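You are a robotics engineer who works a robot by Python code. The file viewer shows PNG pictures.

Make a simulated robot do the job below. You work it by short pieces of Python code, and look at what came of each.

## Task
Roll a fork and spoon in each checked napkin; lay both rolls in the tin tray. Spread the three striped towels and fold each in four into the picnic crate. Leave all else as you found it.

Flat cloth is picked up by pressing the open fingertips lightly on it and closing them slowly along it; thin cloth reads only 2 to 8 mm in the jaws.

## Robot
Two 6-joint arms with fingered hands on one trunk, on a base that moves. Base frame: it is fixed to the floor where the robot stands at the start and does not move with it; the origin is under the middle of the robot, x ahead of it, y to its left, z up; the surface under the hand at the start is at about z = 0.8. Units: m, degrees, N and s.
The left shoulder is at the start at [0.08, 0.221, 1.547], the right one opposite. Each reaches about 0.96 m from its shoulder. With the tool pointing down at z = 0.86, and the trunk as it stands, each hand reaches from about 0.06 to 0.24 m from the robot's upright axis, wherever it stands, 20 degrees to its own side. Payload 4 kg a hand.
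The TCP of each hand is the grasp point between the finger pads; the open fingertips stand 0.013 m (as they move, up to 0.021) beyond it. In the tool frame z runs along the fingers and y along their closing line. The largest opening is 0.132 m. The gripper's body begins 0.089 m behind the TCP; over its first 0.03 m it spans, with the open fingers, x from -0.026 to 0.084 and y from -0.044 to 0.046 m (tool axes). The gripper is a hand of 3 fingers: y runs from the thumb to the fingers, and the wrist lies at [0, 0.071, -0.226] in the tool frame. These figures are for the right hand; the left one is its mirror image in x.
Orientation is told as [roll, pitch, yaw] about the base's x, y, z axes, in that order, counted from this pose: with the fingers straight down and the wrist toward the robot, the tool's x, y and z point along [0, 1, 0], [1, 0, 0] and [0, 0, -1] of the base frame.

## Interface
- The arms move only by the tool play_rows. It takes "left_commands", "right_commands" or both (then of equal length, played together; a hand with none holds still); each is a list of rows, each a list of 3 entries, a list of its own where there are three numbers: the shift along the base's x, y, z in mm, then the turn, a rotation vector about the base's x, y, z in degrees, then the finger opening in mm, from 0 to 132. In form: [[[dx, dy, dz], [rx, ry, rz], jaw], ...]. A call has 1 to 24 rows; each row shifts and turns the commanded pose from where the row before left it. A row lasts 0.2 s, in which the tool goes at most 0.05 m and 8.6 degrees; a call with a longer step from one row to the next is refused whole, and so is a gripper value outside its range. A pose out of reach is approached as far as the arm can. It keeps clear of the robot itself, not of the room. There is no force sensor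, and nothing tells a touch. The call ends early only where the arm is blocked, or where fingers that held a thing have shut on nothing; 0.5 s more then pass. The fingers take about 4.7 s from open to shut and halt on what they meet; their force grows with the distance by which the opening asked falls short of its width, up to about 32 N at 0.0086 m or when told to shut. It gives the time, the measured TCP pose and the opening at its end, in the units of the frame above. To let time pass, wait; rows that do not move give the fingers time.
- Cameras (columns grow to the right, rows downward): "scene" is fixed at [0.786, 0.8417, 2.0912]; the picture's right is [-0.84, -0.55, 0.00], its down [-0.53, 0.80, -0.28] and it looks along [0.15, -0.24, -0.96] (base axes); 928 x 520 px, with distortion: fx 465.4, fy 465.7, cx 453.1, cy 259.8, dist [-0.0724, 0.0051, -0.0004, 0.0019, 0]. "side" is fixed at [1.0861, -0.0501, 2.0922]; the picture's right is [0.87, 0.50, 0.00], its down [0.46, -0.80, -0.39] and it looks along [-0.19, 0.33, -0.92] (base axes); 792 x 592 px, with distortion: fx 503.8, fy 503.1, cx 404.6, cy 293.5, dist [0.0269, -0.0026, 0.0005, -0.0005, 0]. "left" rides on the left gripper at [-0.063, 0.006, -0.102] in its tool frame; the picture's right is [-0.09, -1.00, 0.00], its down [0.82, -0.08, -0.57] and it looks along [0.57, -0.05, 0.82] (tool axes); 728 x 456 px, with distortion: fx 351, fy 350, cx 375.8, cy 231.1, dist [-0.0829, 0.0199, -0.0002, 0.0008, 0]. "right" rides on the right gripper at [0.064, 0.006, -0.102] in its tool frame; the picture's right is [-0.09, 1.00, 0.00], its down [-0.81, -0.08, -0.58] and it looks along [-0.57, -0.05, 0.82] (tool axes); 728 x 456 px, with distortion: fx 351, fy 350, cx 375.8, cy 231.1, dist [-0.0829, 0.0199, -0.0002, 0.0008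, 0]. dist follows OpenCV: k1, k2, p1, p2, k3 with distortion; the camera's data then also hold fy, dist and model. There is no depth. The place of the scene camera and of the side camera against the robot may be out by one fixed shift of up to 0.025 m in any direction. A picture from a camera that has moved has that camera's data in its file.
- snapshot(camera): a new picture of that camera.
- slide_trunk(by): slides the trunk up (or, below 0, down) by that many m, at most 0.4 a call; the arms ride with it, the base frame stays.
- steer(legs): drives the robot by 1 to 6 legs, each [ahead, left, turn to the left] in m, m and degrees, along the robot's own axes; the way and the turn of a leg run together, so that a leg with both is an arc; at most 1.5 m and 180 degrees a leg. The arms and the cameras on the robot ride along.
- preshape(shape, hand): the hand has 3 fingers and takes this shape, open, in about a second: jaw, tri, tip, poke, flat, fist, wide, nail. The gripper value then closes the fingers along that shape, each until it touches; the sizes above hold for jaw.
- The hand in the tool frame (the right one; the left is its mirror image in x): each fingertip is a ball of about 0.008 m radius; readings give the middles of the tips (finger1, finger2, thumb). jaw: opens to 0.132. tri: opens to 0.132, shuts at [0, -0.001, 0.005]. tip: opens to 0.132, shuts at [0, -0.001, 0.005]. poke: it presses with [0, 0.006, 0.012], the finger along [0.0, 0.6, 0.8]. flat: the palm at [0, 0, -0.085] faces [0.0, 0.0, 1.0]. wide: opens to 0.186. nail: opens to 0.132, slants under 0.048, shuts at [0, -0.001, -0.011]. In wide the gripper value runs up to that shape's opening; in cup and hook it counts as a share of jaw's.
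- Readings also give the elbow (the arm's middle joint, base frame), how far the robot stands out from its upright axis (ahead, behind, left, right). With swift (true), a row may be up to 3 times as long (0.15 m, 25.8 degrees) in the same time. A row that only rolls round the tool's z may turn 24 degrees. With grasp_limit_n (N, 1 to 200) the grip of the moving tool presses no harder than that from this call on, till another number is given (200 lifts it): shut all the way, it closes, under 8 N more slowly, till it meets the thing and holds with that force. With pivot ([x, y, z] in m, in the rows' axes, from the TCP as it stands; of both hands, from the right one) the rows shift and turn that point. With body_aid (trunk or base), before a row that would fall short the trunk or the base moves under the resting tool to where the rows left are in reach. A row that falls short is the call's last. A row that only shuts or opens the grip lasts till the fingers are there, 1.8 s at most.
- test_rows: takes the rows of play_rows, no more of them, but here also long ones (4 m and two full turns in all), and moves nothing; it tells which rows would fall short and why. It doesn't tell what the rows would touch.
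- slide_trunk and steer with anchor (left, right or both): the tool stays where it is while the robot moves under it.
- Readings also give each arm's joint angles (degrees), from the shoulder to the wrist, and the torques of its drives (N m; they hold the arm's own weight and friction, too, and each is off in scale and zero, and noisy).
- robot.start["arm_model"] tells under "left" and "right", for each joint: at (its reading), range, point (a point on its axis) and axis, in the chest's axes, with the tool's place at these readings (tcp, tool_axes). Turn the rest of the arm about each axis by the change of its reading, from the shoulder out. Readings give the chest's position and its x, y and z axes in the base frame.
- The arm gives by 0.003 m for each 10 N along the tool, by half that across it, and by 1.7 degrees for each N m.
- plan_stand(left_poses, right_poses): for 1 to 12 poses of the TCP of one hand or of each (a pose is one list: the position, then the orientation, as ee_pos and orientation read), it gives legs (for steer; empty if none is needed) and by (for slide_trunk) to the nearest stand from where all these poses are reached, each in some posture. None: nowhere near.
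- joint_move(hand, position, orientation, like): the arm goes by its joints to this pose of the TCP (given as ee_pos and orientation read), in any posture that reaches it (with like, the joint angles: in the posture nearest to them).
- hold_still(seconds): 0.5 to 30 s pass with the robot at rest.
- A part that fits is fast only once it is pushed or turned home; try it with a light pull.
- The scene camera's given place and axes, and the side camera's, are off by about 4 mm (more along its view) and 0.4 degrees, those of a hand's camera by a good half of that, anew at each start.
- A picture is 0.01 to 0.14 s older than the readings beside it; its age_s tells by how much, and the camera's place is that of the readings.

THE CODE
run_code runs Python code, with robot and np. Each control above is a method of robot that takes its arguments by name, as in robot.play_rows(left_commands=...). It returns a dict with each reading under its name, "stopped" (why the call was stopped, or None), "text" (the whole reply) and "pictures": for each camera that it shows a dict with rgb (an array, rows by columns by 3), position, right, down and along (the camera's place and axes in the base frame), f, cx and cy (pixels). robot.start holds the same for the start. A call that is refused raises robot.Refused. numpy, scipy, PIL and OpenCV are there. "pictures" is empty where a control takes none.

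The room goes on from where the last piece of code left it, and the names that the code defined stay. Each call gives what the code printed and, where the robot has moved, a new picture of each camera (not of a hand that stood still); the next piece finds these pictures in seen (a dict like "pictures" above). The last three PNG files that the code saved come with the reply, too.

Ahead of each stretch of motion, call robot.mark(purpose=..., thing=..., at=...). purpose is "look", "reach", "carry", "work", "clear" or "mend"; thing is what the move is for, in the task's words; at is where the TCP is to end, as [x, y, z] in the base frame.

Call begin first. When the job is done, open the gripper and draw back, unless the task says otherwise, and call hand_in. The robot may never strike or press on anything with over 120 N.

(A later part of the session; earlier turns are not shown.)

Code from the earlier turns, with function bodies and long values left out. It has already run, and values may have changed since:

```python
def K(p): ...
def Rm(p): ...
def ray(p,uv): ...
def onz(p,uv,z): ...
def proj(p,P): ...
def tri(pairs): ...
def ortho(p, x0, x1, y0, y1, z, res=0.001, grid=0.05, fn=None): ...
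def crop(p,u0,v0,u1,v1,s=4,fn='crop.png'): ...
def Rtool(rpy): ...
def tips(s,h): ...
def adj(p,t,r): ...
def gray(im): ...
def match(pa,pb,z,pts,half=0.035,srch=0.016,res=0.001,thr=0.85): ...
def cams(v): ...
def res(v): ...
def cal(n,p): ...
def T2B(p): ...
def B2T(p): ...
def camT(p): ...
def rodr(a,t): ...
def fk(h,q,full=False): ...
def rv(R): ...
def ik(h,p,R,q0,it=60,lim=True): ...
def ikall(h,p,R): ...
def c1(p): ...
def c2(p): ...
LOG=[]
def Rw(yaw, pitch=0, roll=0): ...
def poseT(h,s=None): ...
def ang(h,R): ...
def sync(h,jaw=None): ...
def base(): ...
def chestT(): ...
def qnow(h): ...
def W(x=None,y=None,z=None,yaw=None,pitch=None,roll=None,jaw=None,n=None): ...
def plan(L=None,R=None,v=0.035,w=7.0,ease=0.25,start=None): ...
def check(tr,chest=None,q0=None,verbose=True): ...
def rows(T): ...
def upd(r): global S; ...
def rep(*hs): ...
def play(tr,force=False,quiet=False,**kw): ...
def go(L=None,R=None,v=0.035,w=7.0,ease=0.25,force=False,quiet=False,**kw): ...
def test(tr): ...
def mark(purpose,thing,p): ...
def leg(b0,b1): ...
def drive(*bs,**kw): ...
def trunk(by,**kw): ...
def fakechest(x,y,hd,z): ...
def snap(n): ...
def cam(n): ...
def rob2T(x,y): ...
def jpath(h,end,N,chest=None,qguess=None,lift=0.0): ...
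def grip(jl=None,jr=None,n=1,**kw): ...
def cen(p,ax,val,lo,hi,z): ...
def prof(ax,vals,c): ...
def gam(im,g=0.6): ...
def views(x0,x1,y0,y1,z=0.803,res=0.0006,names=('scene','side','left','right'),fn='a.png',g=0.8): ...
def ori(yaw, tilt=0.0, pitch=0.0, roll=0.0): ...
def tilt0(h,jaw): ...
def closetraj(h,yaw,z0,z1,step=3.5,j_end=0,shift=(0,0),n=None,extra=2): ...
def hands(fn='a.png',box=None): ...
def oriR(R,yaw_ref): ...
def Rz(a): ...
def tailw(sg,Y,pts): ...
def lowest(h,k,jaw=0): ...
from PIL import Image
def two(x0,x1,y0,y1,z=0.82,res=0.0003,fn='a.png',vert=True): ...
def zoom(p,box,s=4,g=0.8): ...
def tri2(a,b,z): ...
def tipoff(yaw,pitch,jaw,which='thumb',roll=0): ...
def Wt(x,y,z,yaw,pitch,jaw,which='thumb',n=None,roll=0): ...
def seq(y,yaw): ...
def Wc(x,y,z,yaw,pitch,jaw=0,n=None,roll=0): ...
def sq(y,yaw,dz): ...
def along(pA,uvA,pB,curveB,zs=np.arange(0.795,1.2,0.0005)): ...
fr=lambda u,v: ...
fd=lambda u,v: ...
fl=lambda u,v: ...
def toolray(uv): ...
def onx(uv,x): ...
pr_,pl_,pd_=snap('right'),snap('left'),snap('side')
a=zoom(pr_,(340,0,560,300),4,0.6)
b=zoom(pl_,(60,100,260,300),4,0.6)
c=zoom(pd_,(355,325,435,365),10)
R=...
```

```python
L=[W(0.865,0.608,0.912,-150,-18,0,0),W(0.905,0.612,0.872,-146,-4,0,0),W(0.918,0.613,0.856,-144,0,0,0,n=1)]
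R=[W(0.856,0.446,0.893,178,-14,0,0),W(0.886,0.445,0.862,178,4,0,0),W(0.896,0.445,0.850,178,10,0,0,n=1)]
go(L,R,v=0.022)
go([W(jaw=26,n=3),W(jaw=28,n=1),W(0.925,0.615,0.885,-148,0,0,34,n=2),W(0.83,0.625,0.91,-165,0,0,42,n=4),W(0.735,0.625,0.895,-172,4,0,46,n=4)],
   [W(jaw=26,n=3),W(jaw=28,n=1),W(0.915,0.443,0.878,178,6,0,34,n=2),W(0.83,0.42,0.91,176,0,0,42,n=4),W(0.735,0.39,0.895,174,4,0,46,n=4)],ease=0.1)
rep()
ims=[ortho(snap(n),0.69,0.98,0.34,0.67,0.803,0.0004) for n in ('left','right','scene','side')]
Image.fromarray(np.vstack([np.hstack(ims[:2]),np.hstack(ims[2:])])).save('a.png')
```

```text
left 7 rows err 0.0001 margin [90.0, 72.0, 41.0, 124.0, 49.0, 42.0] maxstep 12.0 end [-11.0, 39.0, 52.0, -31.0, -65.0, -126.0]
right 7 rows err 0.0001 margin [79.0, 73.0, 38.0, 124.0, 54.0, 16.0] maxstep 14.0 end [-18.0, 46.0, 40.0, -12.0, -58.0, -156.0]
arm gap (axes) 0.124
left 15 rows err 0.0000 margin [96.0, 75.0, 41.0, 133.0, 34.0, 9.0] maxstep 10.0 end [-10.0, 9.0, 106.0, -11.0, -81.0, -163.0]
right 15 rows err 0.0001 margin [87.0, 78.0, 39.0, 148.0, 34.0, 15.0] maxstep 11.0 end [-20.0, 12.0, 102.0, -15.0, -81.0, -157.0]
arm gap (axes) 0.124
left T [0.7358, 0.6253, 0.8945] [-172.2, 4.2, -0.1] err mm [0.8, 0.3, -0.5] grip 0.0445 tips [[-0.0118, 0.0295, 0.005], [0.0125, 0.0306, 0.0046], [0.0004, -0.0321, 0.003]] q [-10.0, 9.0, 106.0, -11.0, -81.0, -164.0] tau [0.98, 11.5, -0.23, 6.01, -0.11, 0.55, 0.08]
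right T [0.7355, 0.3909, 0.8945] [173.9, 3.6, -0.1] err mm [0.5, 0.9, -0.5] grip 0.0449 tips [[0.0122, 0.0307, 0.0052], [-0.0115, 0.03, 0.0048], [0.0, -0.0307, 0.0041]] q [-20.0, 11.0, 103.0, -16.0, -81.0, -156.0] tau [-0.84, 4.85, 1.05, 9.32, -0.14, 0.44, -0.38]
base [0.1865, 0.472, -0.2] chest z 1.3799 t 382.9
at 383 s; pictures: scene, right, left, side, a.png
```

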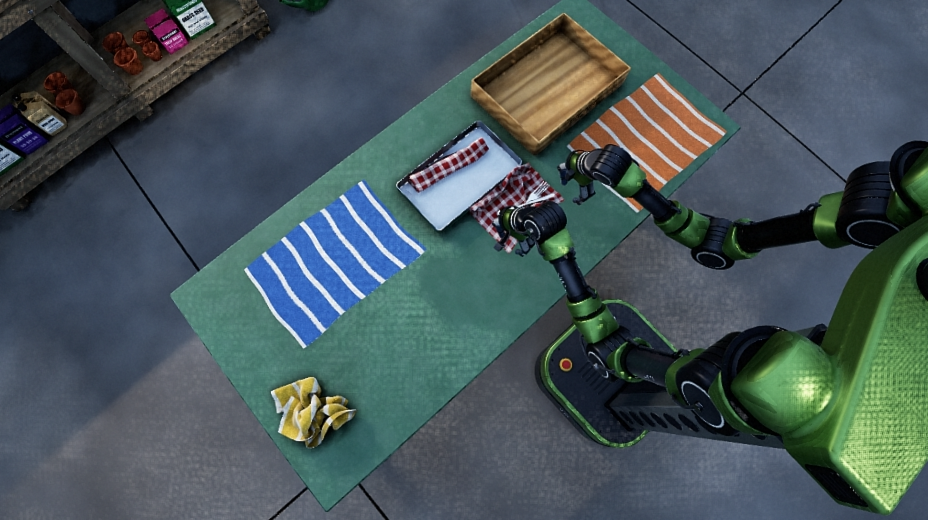

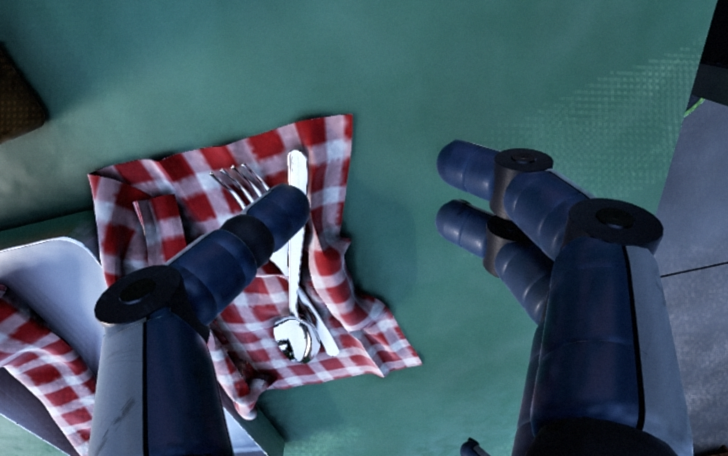

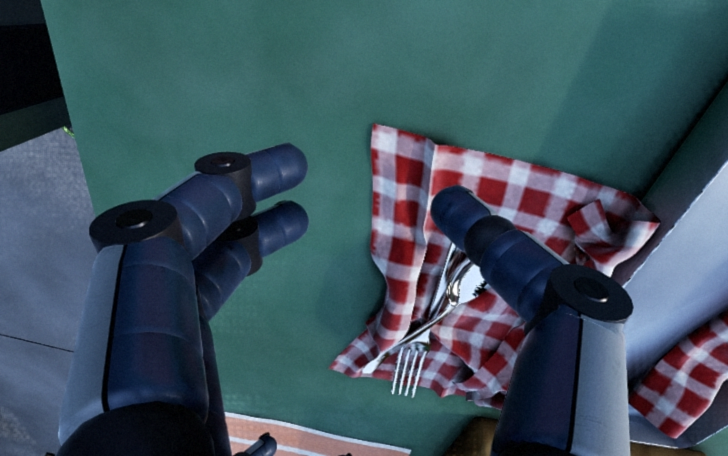

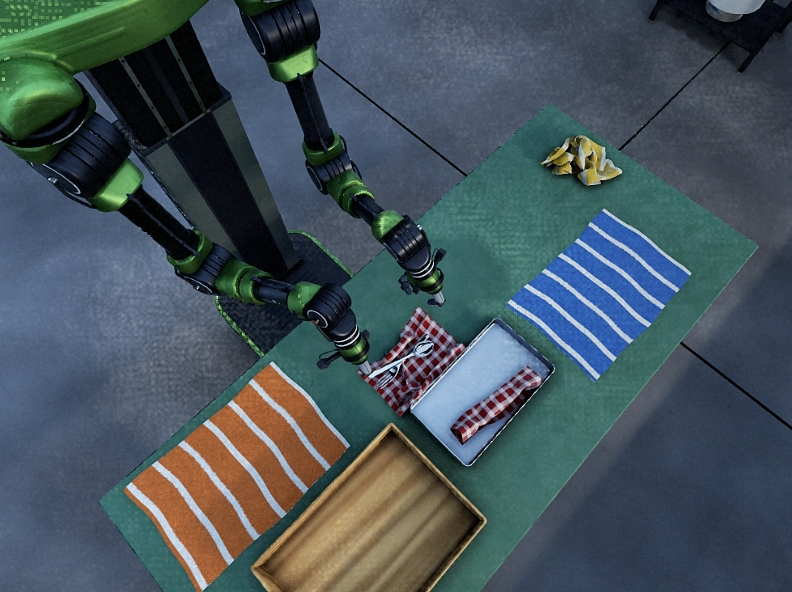

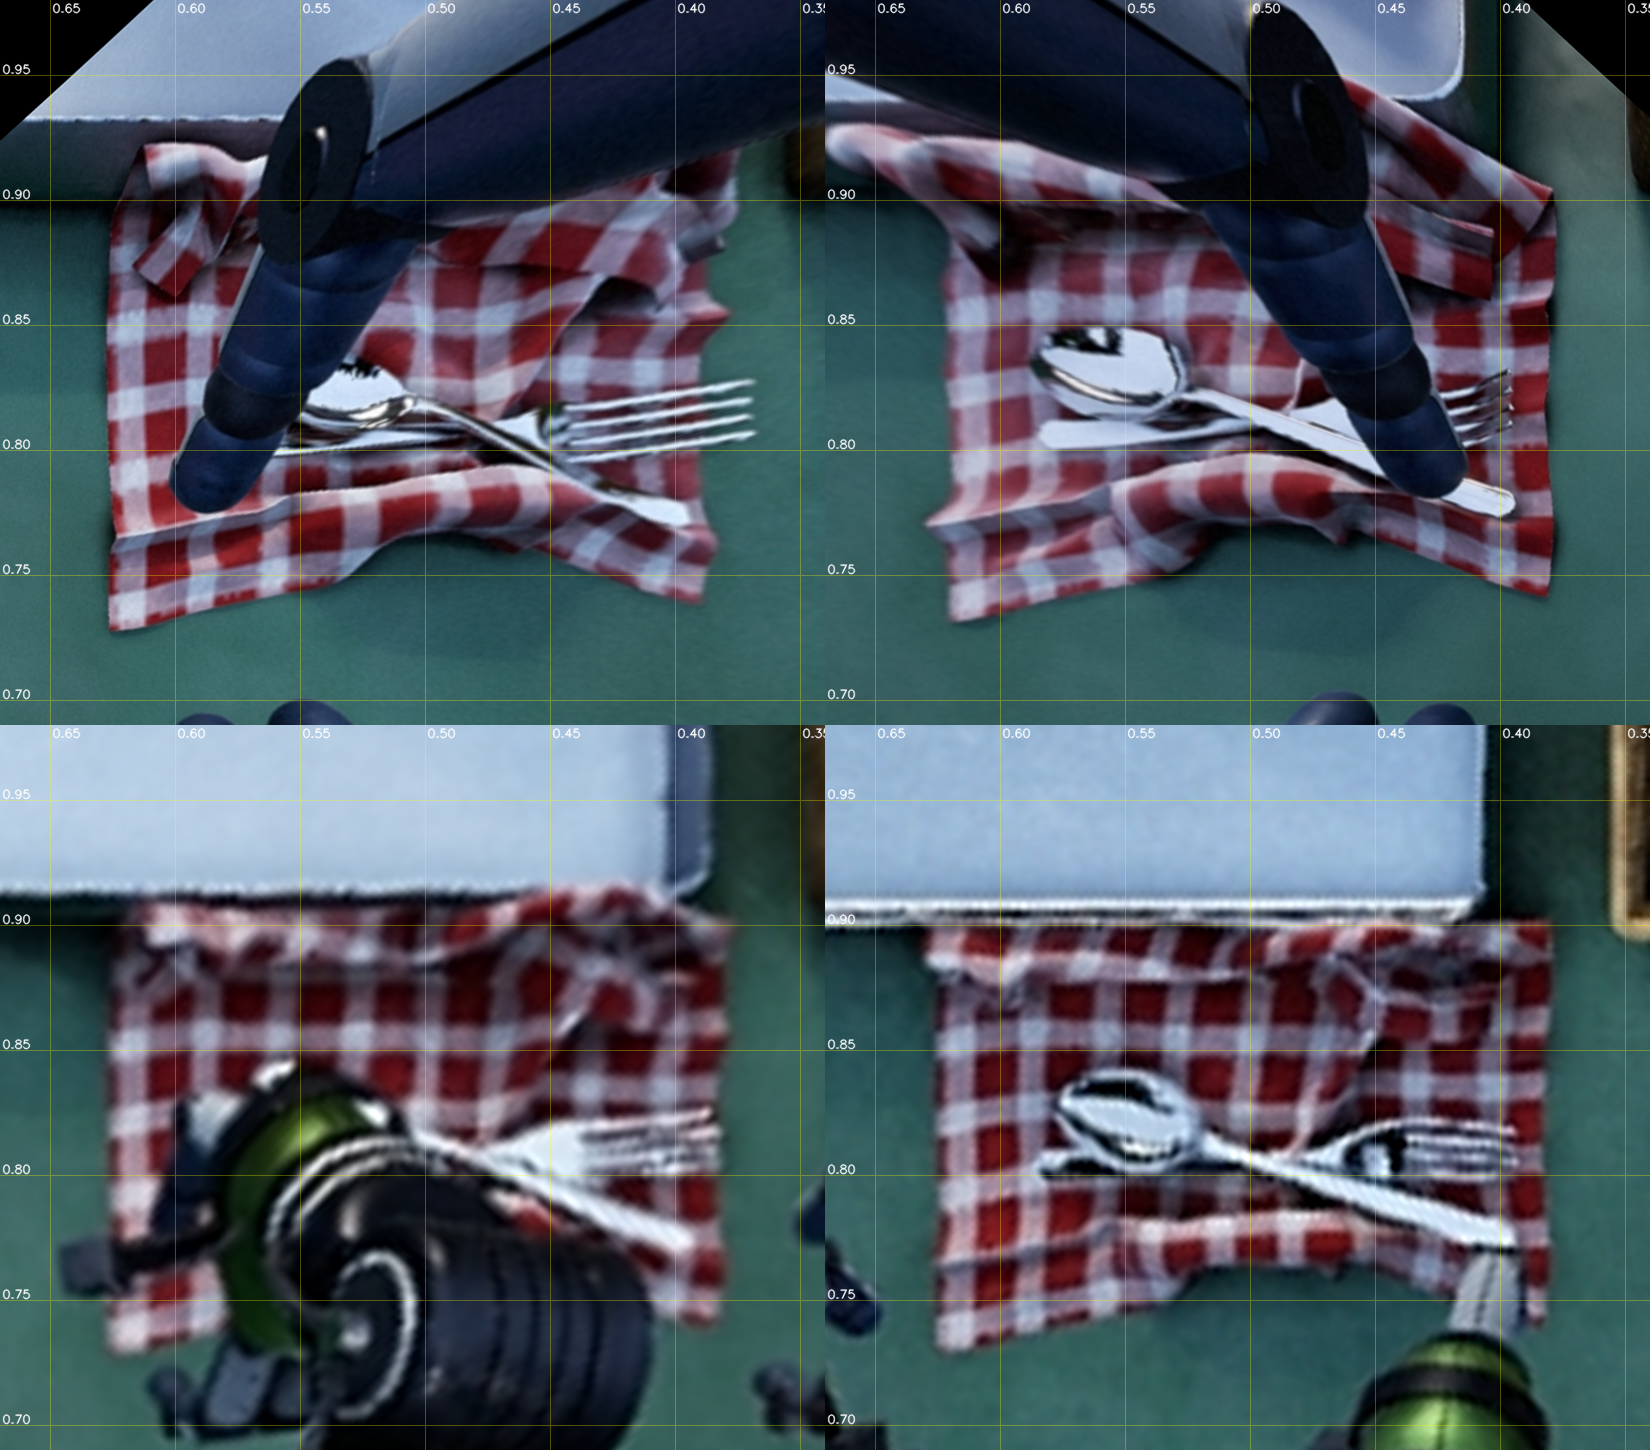

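```python
import inspect
S=dict(LOG[-1]); names=['scene','side','left','right']
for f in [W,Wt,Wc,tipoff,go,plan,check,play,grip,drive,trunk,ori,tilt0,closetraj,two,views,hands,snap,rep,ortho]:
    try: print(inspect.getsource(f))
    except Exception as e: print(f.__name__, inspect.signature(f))
rep()
two(0.52,1.12,0.28,0.78,0.803,0.0007,'a.png',False)
```

```text
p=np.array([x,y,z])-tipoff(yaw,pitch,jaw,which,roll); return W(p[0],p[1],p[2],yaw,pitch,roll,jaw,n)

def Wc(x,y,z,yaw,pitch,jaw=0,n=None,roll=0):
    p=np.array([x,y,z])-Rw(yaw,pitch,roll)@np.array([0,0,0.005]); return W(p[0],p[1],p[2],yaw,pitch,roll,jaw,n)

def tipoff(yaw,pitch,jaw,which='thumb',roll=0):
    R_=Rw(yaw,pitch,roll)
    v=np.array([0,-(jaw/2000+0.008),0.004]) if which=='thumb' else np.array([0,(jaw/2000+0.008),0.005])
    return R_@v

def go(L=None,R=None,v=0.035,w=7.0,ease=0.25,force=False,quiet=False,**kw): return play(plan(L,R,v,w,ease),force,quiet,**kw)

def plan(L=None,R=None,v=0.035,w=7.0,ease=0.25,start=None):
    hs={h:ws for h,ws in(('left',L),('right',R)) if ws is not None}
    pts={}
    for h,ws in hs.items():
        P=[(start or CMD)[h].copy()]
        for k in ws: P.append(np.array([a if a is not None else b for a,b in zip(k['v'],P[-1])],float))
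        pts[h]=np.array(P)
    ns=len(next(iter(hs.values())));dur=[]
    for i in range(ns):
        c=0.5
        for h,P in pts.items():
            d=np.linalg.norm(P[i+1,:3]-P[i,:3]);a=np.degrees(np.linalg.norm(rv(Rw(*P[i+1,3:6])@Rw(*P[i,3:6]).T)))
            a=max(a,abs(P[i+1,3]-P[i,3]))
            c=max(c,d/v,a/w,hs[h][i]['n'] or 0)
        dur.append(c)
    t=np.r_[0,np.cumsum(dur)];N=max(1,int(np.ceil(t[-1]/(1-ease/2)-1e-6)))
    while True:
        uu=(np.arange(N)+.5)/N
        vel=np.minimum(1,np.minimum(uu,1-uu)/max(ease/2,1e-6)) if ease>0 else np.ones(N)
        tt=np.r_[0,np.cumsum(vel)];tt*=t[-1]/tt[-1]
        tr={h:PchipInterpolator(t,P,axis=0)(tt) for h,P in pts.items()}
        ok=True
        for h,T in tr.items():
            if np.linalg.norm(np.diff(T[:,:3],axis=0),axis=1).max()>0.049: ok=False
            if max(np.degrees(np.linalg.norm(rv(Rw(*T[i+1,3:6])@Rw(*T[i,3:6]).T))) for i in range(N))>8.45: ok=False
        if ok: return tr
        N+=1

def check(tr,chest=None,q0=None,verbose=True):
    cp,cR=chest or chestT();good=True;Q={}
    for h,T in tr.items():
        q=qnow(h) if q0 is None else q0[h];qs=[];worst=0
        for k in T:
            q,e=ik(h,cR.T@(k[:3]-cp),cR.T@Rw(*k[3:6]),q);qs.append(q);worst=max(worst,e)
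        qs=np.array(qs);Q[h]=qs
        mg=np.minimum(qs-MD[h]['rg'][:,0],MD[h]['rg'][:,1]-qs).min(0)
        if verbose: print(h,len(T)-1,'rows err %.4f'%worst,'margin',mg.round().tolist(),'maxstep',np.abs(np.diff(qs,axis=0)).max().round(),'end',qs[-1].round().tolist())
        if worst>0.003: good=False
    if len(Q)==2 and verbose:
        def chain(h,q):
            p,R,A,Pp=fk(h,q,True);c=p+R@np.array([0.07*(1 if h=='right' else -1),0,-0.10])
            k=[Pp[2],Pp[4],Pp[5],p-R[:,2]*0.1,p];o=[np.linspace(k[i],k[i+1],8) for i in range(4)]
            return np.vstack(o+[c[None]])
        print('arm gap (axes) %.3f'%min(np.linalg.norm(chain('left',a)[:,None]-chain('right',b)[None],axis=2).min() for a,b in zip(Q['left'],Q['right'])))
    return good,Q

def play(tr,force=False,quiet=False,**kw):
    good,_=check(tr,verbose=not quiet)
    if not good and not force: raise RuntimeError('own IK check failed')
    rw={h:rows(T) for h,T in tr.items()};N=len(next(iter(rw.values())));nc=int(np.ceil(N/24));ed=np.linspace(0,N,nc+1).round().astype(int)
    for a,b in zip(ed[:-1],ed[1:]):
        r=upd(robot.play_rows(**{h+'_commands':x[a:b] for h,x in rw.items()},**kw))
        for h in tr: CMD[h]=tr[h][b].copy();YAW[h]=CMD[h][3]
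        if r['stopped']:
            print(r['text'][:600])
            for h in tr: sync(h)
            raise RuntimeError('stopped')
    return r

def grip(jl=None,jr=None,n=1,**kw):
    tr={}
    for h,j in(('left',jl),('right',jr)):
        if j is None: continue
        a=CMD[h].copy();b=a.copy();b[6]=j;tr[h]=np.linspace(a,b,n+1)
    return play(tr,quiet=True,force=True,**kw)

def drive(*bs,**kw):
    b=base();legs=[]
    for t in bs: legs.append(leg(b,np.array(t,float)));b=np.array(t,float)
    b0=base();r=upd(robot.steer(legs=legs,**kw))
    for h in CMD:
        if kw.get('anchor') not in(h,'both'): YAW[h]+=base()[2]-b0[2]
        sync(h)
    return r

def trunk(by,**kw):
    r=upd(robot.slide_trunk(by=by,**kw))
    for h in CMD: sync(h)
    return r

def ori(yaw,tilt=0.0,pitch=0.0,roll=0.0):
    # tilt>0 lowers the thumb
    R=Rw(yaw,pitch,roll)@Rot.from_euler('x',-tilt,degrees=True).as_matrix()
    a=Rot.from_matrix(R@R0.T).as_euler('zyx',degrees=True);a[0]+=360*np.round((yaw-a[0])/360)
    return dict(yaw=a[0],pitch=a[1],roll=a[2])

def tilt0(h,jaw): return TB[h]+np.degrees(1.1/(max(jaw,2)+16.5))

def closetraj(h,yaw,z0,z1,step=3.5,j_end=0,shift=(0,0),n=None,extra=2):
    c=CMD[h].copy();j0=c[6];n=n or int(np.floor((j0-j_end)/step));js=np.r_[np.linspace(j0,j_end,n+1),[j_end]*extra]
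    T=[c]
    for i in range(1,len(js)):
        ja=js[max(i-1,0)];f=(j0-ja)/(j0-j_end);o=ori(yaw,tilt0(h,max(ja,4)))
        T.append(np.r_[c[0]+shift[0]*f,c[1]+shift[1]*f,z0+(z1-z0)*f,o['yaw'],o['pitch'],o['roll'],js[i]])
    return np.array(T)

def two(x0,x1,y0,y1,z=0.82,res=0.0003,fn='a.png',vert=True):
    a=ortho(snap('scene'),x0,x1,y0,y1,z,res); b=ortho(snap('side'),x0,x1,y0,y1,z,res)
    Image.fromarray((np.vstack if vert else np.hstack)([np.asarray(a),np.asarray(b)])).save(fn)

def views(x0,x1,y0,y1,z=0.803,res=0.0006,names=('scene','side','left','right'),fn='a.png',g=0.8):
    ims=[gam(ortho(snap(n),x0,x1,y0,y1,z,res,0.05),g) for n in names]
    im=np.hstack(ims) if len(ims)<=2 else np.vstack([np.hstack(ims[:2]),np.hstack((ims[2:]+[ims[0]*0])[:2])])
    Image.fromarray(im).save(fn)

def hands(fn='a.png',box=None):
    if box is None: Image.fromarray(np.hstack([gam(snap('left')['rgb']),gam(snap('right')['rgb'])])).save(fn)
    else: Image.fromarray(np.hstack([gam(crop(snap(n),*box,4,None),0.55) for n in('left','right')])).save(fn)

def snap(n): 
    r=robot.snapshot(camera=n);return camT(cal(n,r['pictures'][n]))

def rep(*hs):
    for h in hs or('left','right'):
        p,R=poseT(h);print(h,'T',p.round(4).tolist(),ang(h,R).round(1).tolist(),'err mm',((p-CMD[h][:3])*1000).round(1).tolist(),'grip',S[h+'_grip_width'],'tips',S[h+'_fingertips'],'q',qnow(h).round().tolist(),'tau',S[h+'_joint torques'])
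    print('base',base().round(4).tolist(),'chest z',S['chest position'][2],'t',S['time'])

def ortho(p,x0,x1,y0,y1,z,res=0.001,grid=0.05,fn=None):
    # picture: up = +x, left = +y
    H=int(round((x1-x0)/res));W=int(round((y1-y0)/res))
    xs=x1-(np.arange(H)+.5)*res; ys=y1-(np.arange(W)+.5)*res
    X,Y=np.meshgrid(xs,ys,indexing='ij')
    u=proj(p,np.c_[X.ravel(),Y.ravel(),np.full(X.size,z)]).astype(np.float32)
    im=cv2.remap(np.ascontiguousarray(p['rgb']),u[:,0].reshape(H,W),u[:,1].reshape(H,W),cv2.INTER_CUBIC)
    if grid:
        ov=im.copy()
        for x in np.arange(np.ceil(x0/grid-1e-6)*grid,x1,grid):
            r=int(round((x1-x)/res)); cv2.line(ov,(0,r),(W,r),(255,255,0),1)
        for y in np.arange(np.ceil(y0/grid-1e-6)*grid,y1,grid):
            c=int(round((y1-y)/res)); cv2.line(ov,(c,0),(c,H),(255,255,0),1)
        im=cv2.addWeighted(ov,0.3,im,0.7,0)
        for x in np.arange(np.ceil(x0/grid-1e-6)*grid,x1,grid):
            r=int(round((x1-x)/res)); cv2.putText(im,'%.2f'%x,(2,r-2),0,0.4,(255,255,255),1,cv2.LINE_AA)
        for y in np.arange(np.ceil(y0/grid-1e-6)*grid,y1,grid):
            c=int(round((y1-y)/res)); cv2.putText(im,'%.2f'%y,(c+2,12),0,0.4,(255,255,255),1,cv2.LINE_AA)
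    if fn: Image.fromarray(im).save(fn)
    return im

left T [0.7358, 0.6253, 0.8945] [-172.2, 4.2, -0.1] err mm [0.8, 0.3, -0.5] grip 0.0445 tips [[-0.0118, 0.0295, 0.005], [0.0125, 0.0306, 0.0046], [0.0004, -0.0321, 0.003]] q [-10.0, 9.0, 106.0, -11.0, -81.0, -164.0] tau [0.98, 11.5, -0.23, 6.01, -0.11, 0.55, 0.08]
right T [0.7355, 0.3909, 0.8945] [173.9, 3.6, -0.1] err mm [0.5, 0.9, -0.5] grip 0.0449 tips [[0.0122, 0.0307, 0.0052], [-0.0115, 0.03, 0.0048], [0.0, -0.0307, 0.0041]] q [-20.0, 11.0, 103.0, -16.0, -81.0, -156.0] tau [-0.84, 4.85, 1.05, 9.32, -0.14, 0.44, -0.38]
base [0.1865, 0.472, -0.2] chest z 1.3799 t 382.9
at 383 s; pictures: a.png
```

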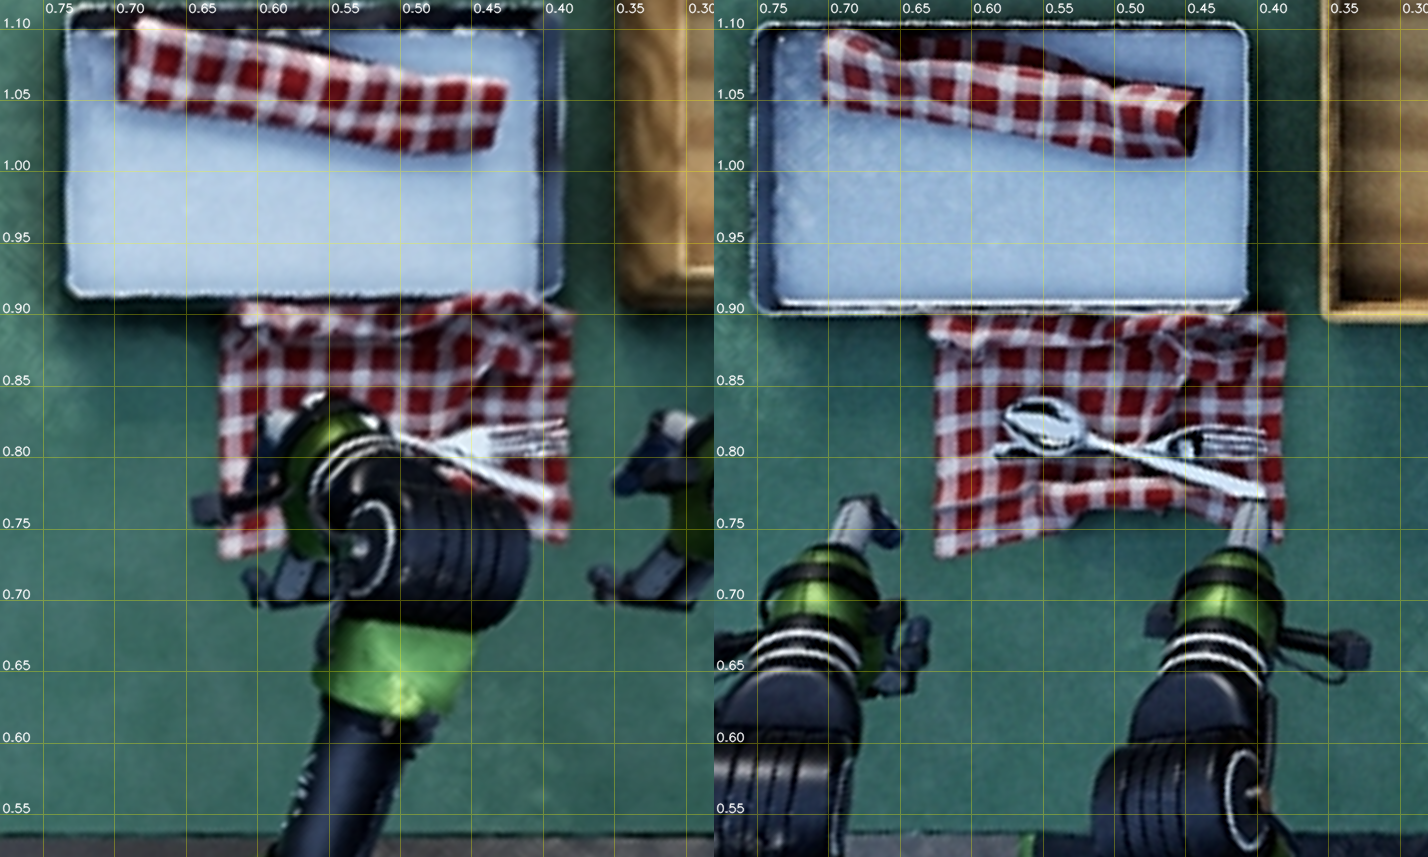

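```python
views(0.70,0.93,0.35,0.66,0.803,0.0004,names=('side','left','right'),fn='a.png')
hands('b.png')
```

```text
at 383 s; pictures: a.png, b.png
```

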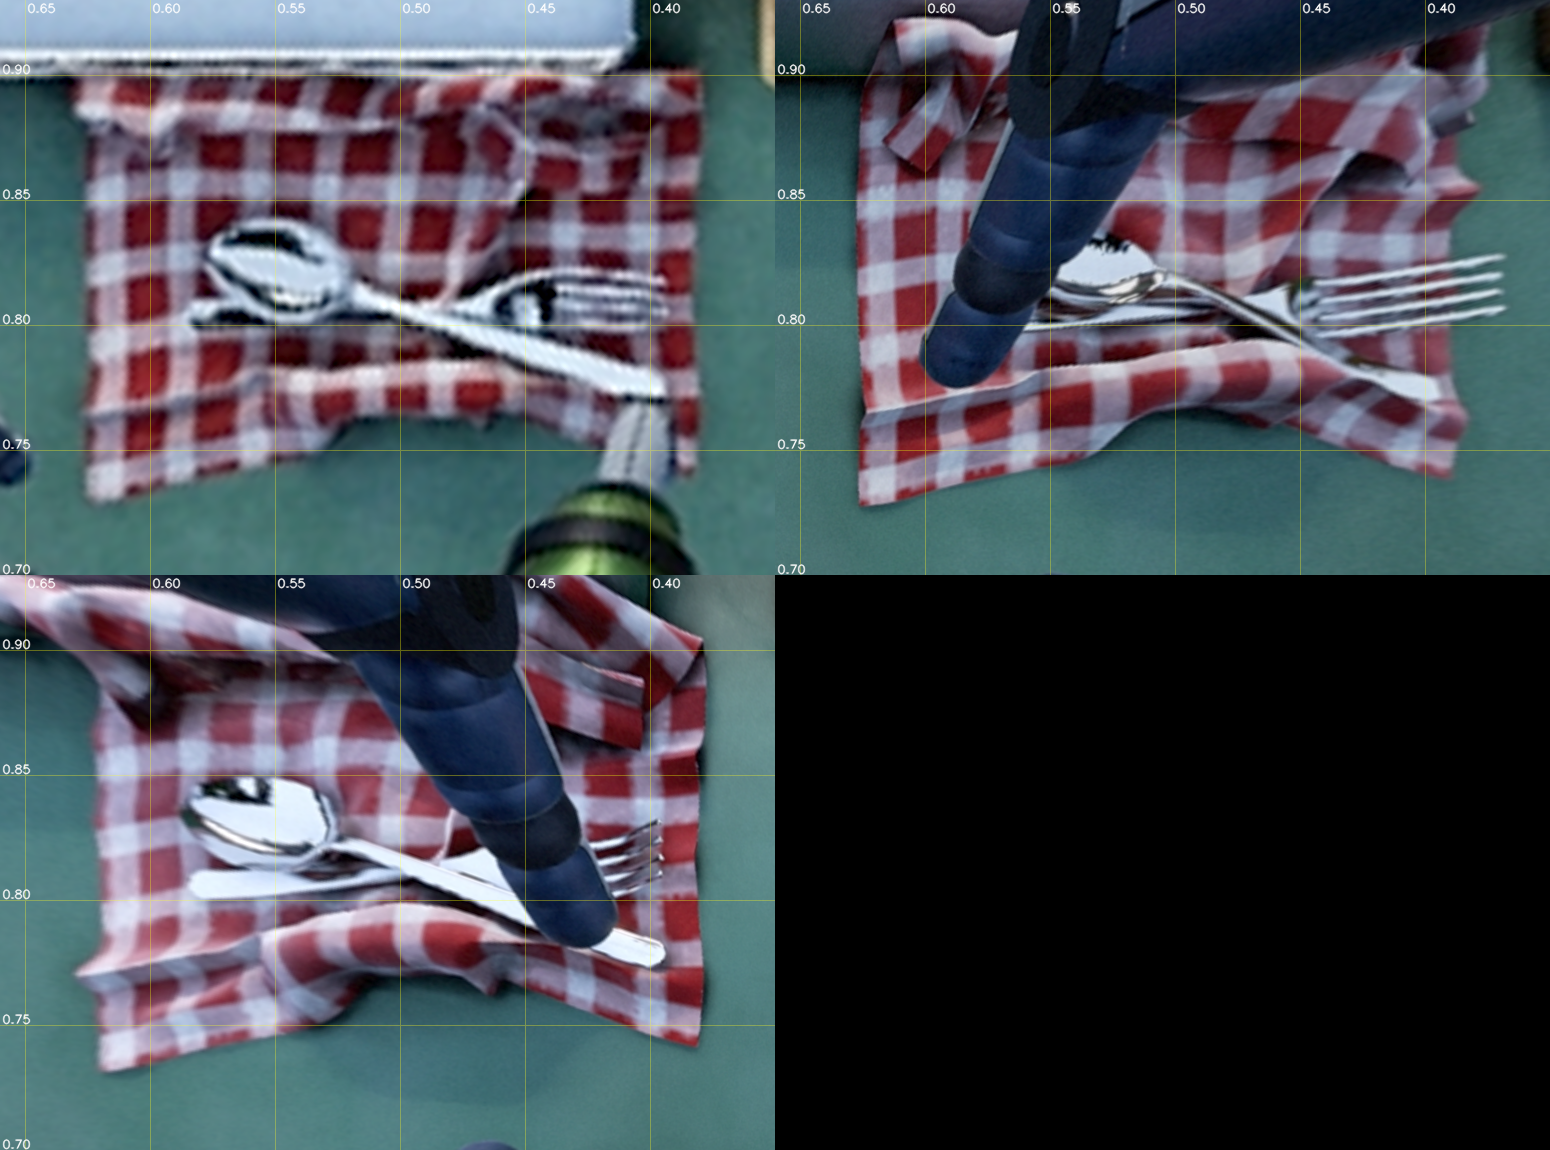

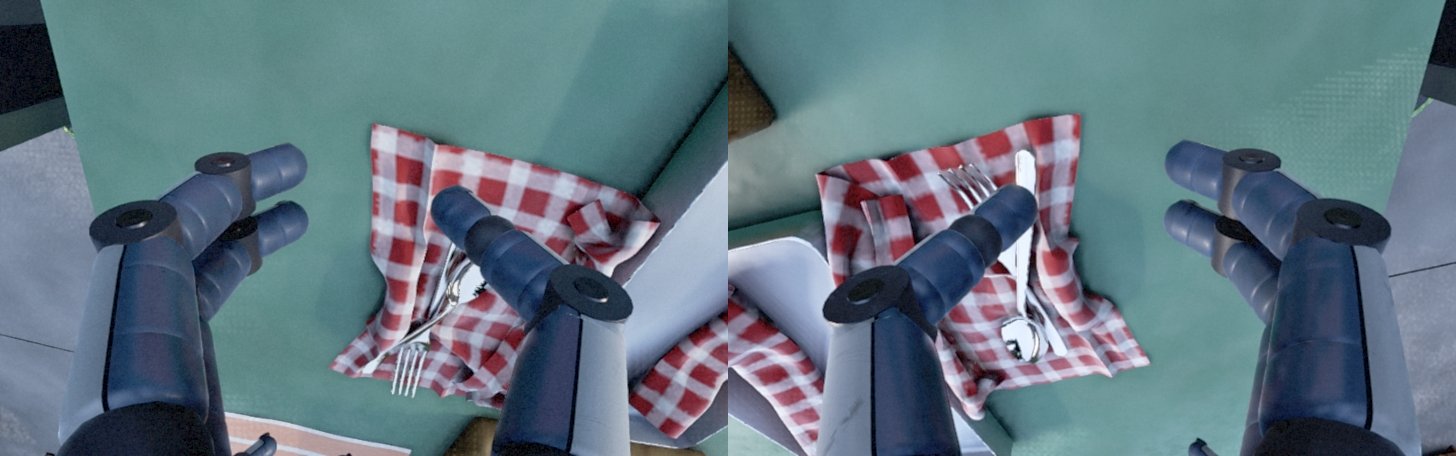

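```python
mark('mend','checked napkin',[0.53,0.5975,0.816])
L=[Wt(0.741,0.615,0.825,-172,8,46),Wt(0.741,0.615,0.8075,-172,8,46,n=3),Wt(0.741,0.615,0.8072,-172,8,46,n=1),
   Wt(0.728,0.622,0.8072,-173,8,46,n=2),Wt(0.70,0.624,0.8072,-174,8,46,n=2),Wt(0.562,0.5965,0.8072,-180,8,46,n=7)]
R=[Wt(0.751,0.396,0.825,174,8,46),Wt(0.751,0.396,0.8075,174,8,46,n=3),Wt(0.751,0.396,0.8072,174,8,46,n=1),
   Wt(0.738,0.388,0.8072,175,8,46,n=2),Wt(0.708,0.383,0.8072,176,8,46,n=2),Wt(0.562,0.3535,0.8072,178,8,46,n=7)]
go(L,R)
rep()
views(0.50,0.90,0.30,0.66,0.803,0.0006,names=('side','scene','left','right'),fn='a.png')
hands('b.png')
```

```text
left 20 rows err 0.0001 margin [85.0, 46.0, 25.0, 152.0, 35.0, 9.0] maxstep 3.0 end [-22.0, -20.0, 122.0, -12.0, -72.0, -157.0]
right 20 rows err 0.0001 margin [82.0, 46.0, 25.0, 149.0, 34.0, 15.0] maxstep 4.0 end [-25.0, -20.0, 122.0, -15.0, -74.0, -152.0]
arm gap (axes) 0.195
left T [0.534, 0.5965, 0.8185] [-179.6, 7.1, -0.0] err mm [2.1, 0.0, 3.0] grip 0.0437 tips [[-0.0118, 0.0295, 0.005], [0.0125, 0.0306, 0.0046], [0.0, -0.0317, 0.0047]] q [-23.0, -21.0, 123.0, -13.0, -72.0, -156.0] tau [0.82, -2.23, 0.03, 2.91, 0.52, -0.41, 0.25]
right T [0.5339, 0.3554, 0.8186] [178.0, 6.9, 0.0] err mm [2.0, 0.8, 3.1] grip 0.0449 tips [[0.0122, 0.0307, 0.0052], [-0.0115, 0.03, 0.0048], [0.0, -0.0307, 0.0041]] q [-26.0, -20.0, 122.0, -16.0, -73.0, -152.0] tau [-0.52, -5.72, 1.18, 6.02, -0.02, -0.2, -0.48]
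base [0.1866, 0.472, -0.2] chest z 1.38 t 387.4
at 388 s; pictures: scene, right, left, side, a.png, b.png
```

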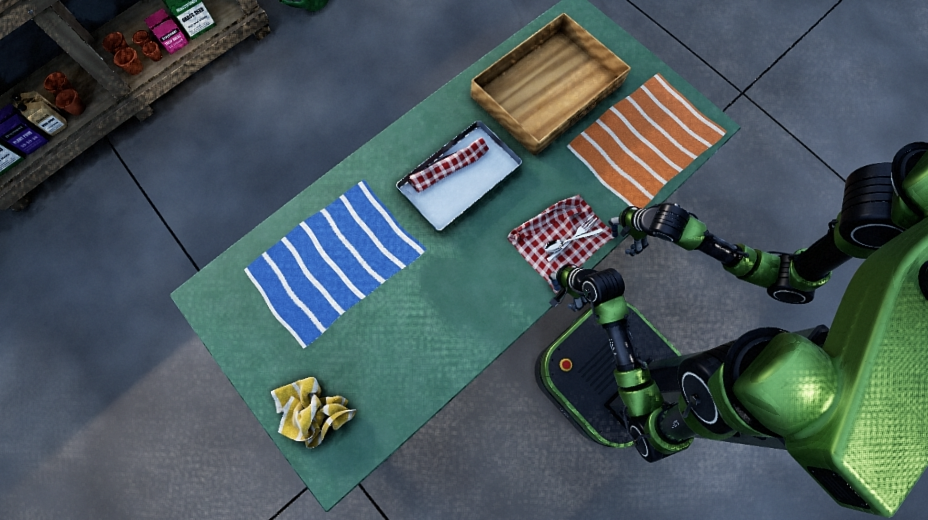

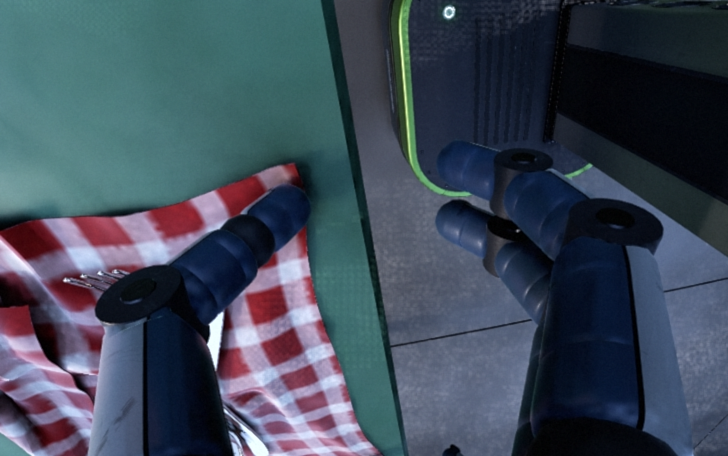

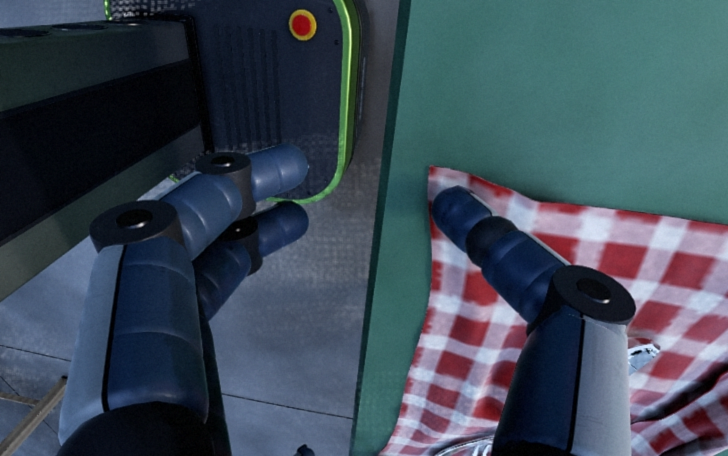

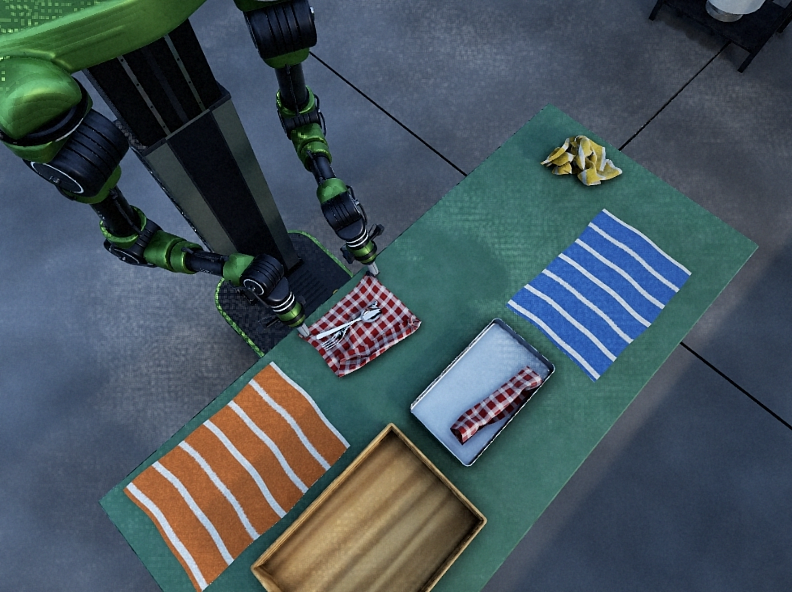

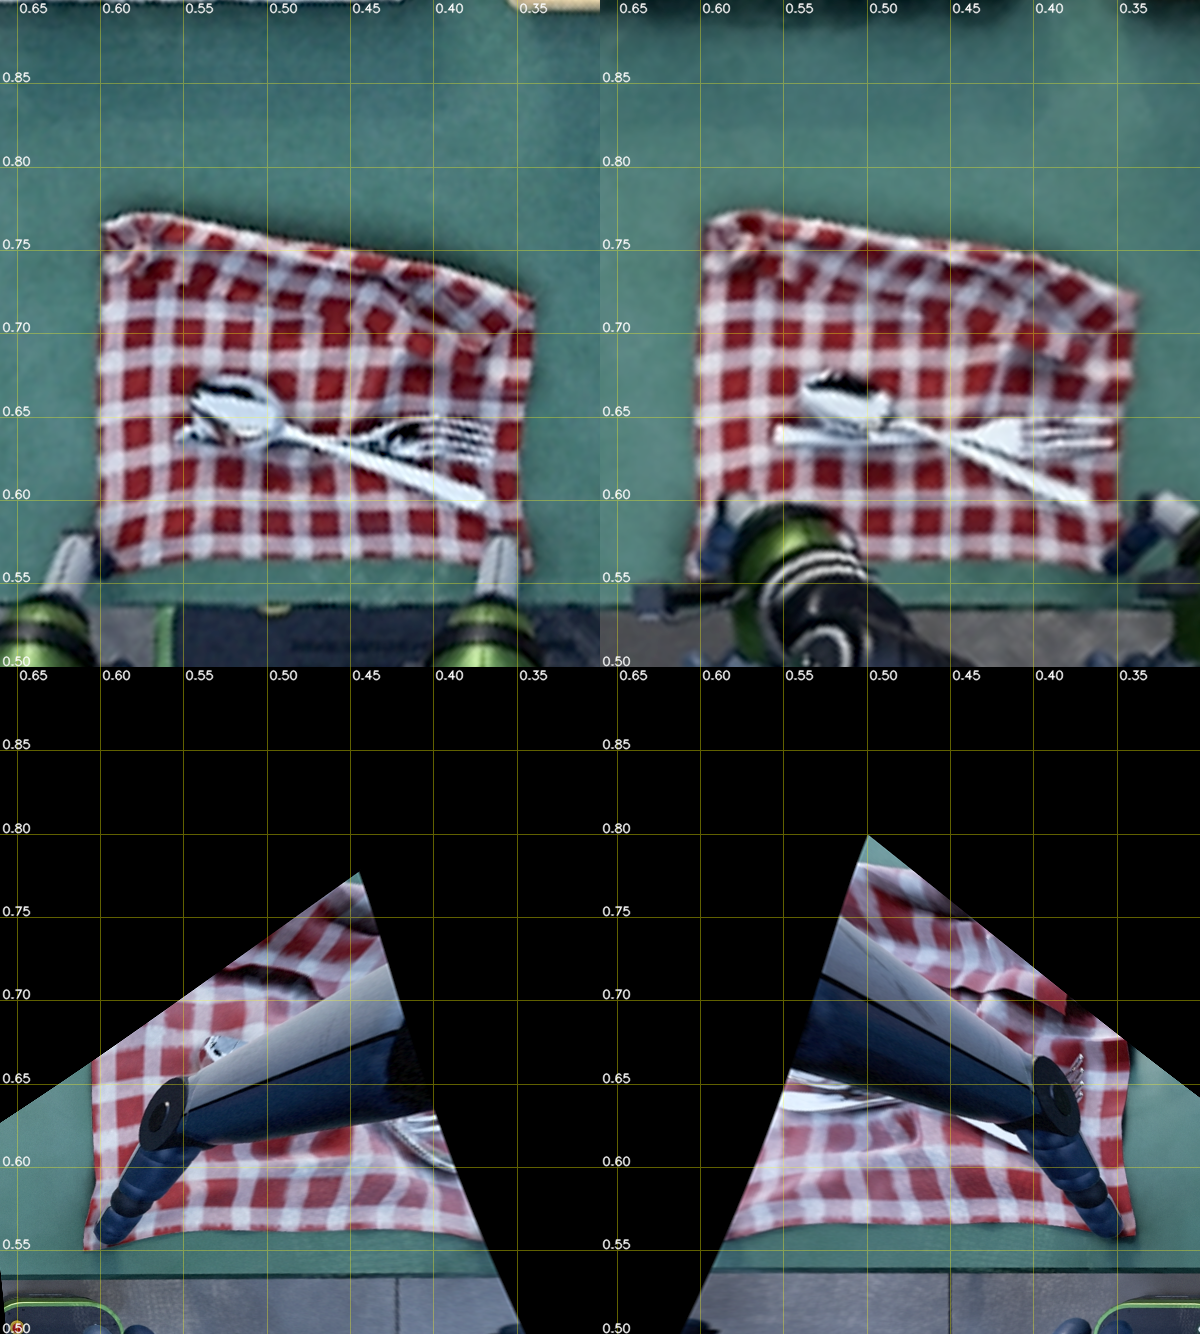

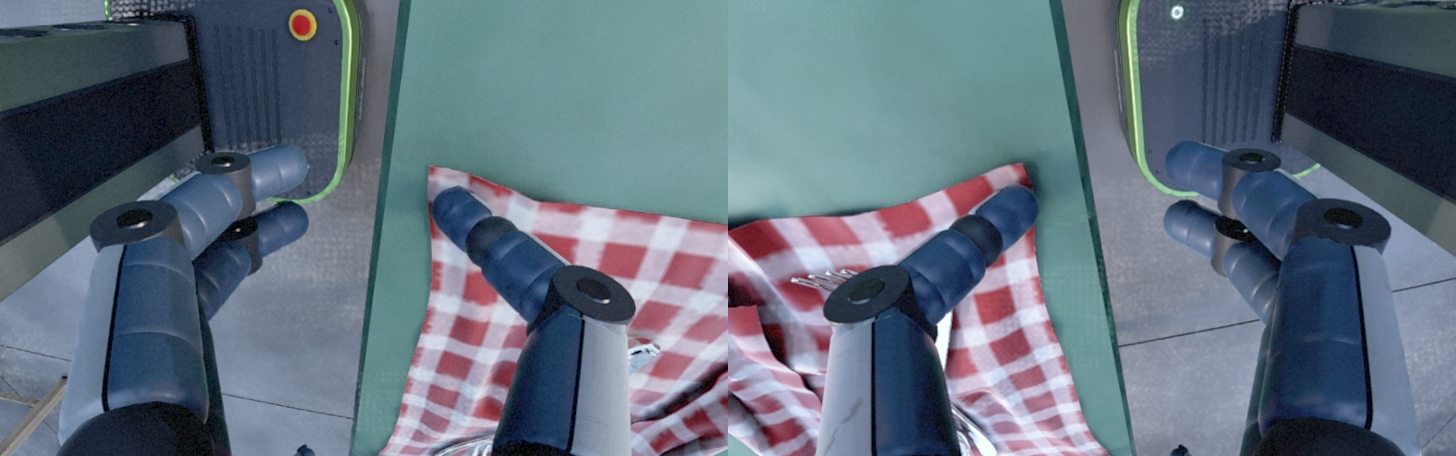

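```python
mark('mend','spoon',[0.612,0.397,0.822])
R=[Wt(0.562,0.3535,0.822,178,7,46,n=2),W(0.565,0.375,0.852,178,-6,0,46),Wt(0.583,0.395,0.829,178,-20,46,'f')]
go(None,R)
rep('right')
p=snap('right'); Image.fromarray(gam(p['rgb'])).save('b.png')
views(0.54,0.80,0.32,0.62,0.806,0.0004,names=('side','right'),fn='a.png')
```

```text
right 7 rows err 0.0001 margin [71.0, 46.0, 21.0, 123.0, 40.0, 19.0] maxstep 7.0 end [-36.0, -20.0, 119.0, -41.0, -53.0, -131.0]
right T [0.6106, 0.3933, 0.8438] [178.2, -20.1, 0.0] err mm [0.2, -0.6, -0.5] grip 0.0456 tips [[0.0122, 0.0307, 0.0052], [-0.0115, 0.03, 0.0048], [0.001, -0.0316, 0.0036]] q [-36.0, -21.0, 120.0, -41.0, -53.0, -131.0] tau [0.4, -2.85, 2.08, 9.64, -0.23, 0.67, -0.41]
base [0.1865, 0.472, -0.2] chest z 1.38 t 390.3
at 390 s; pictures: scene, right, side, b.png, a.png
```

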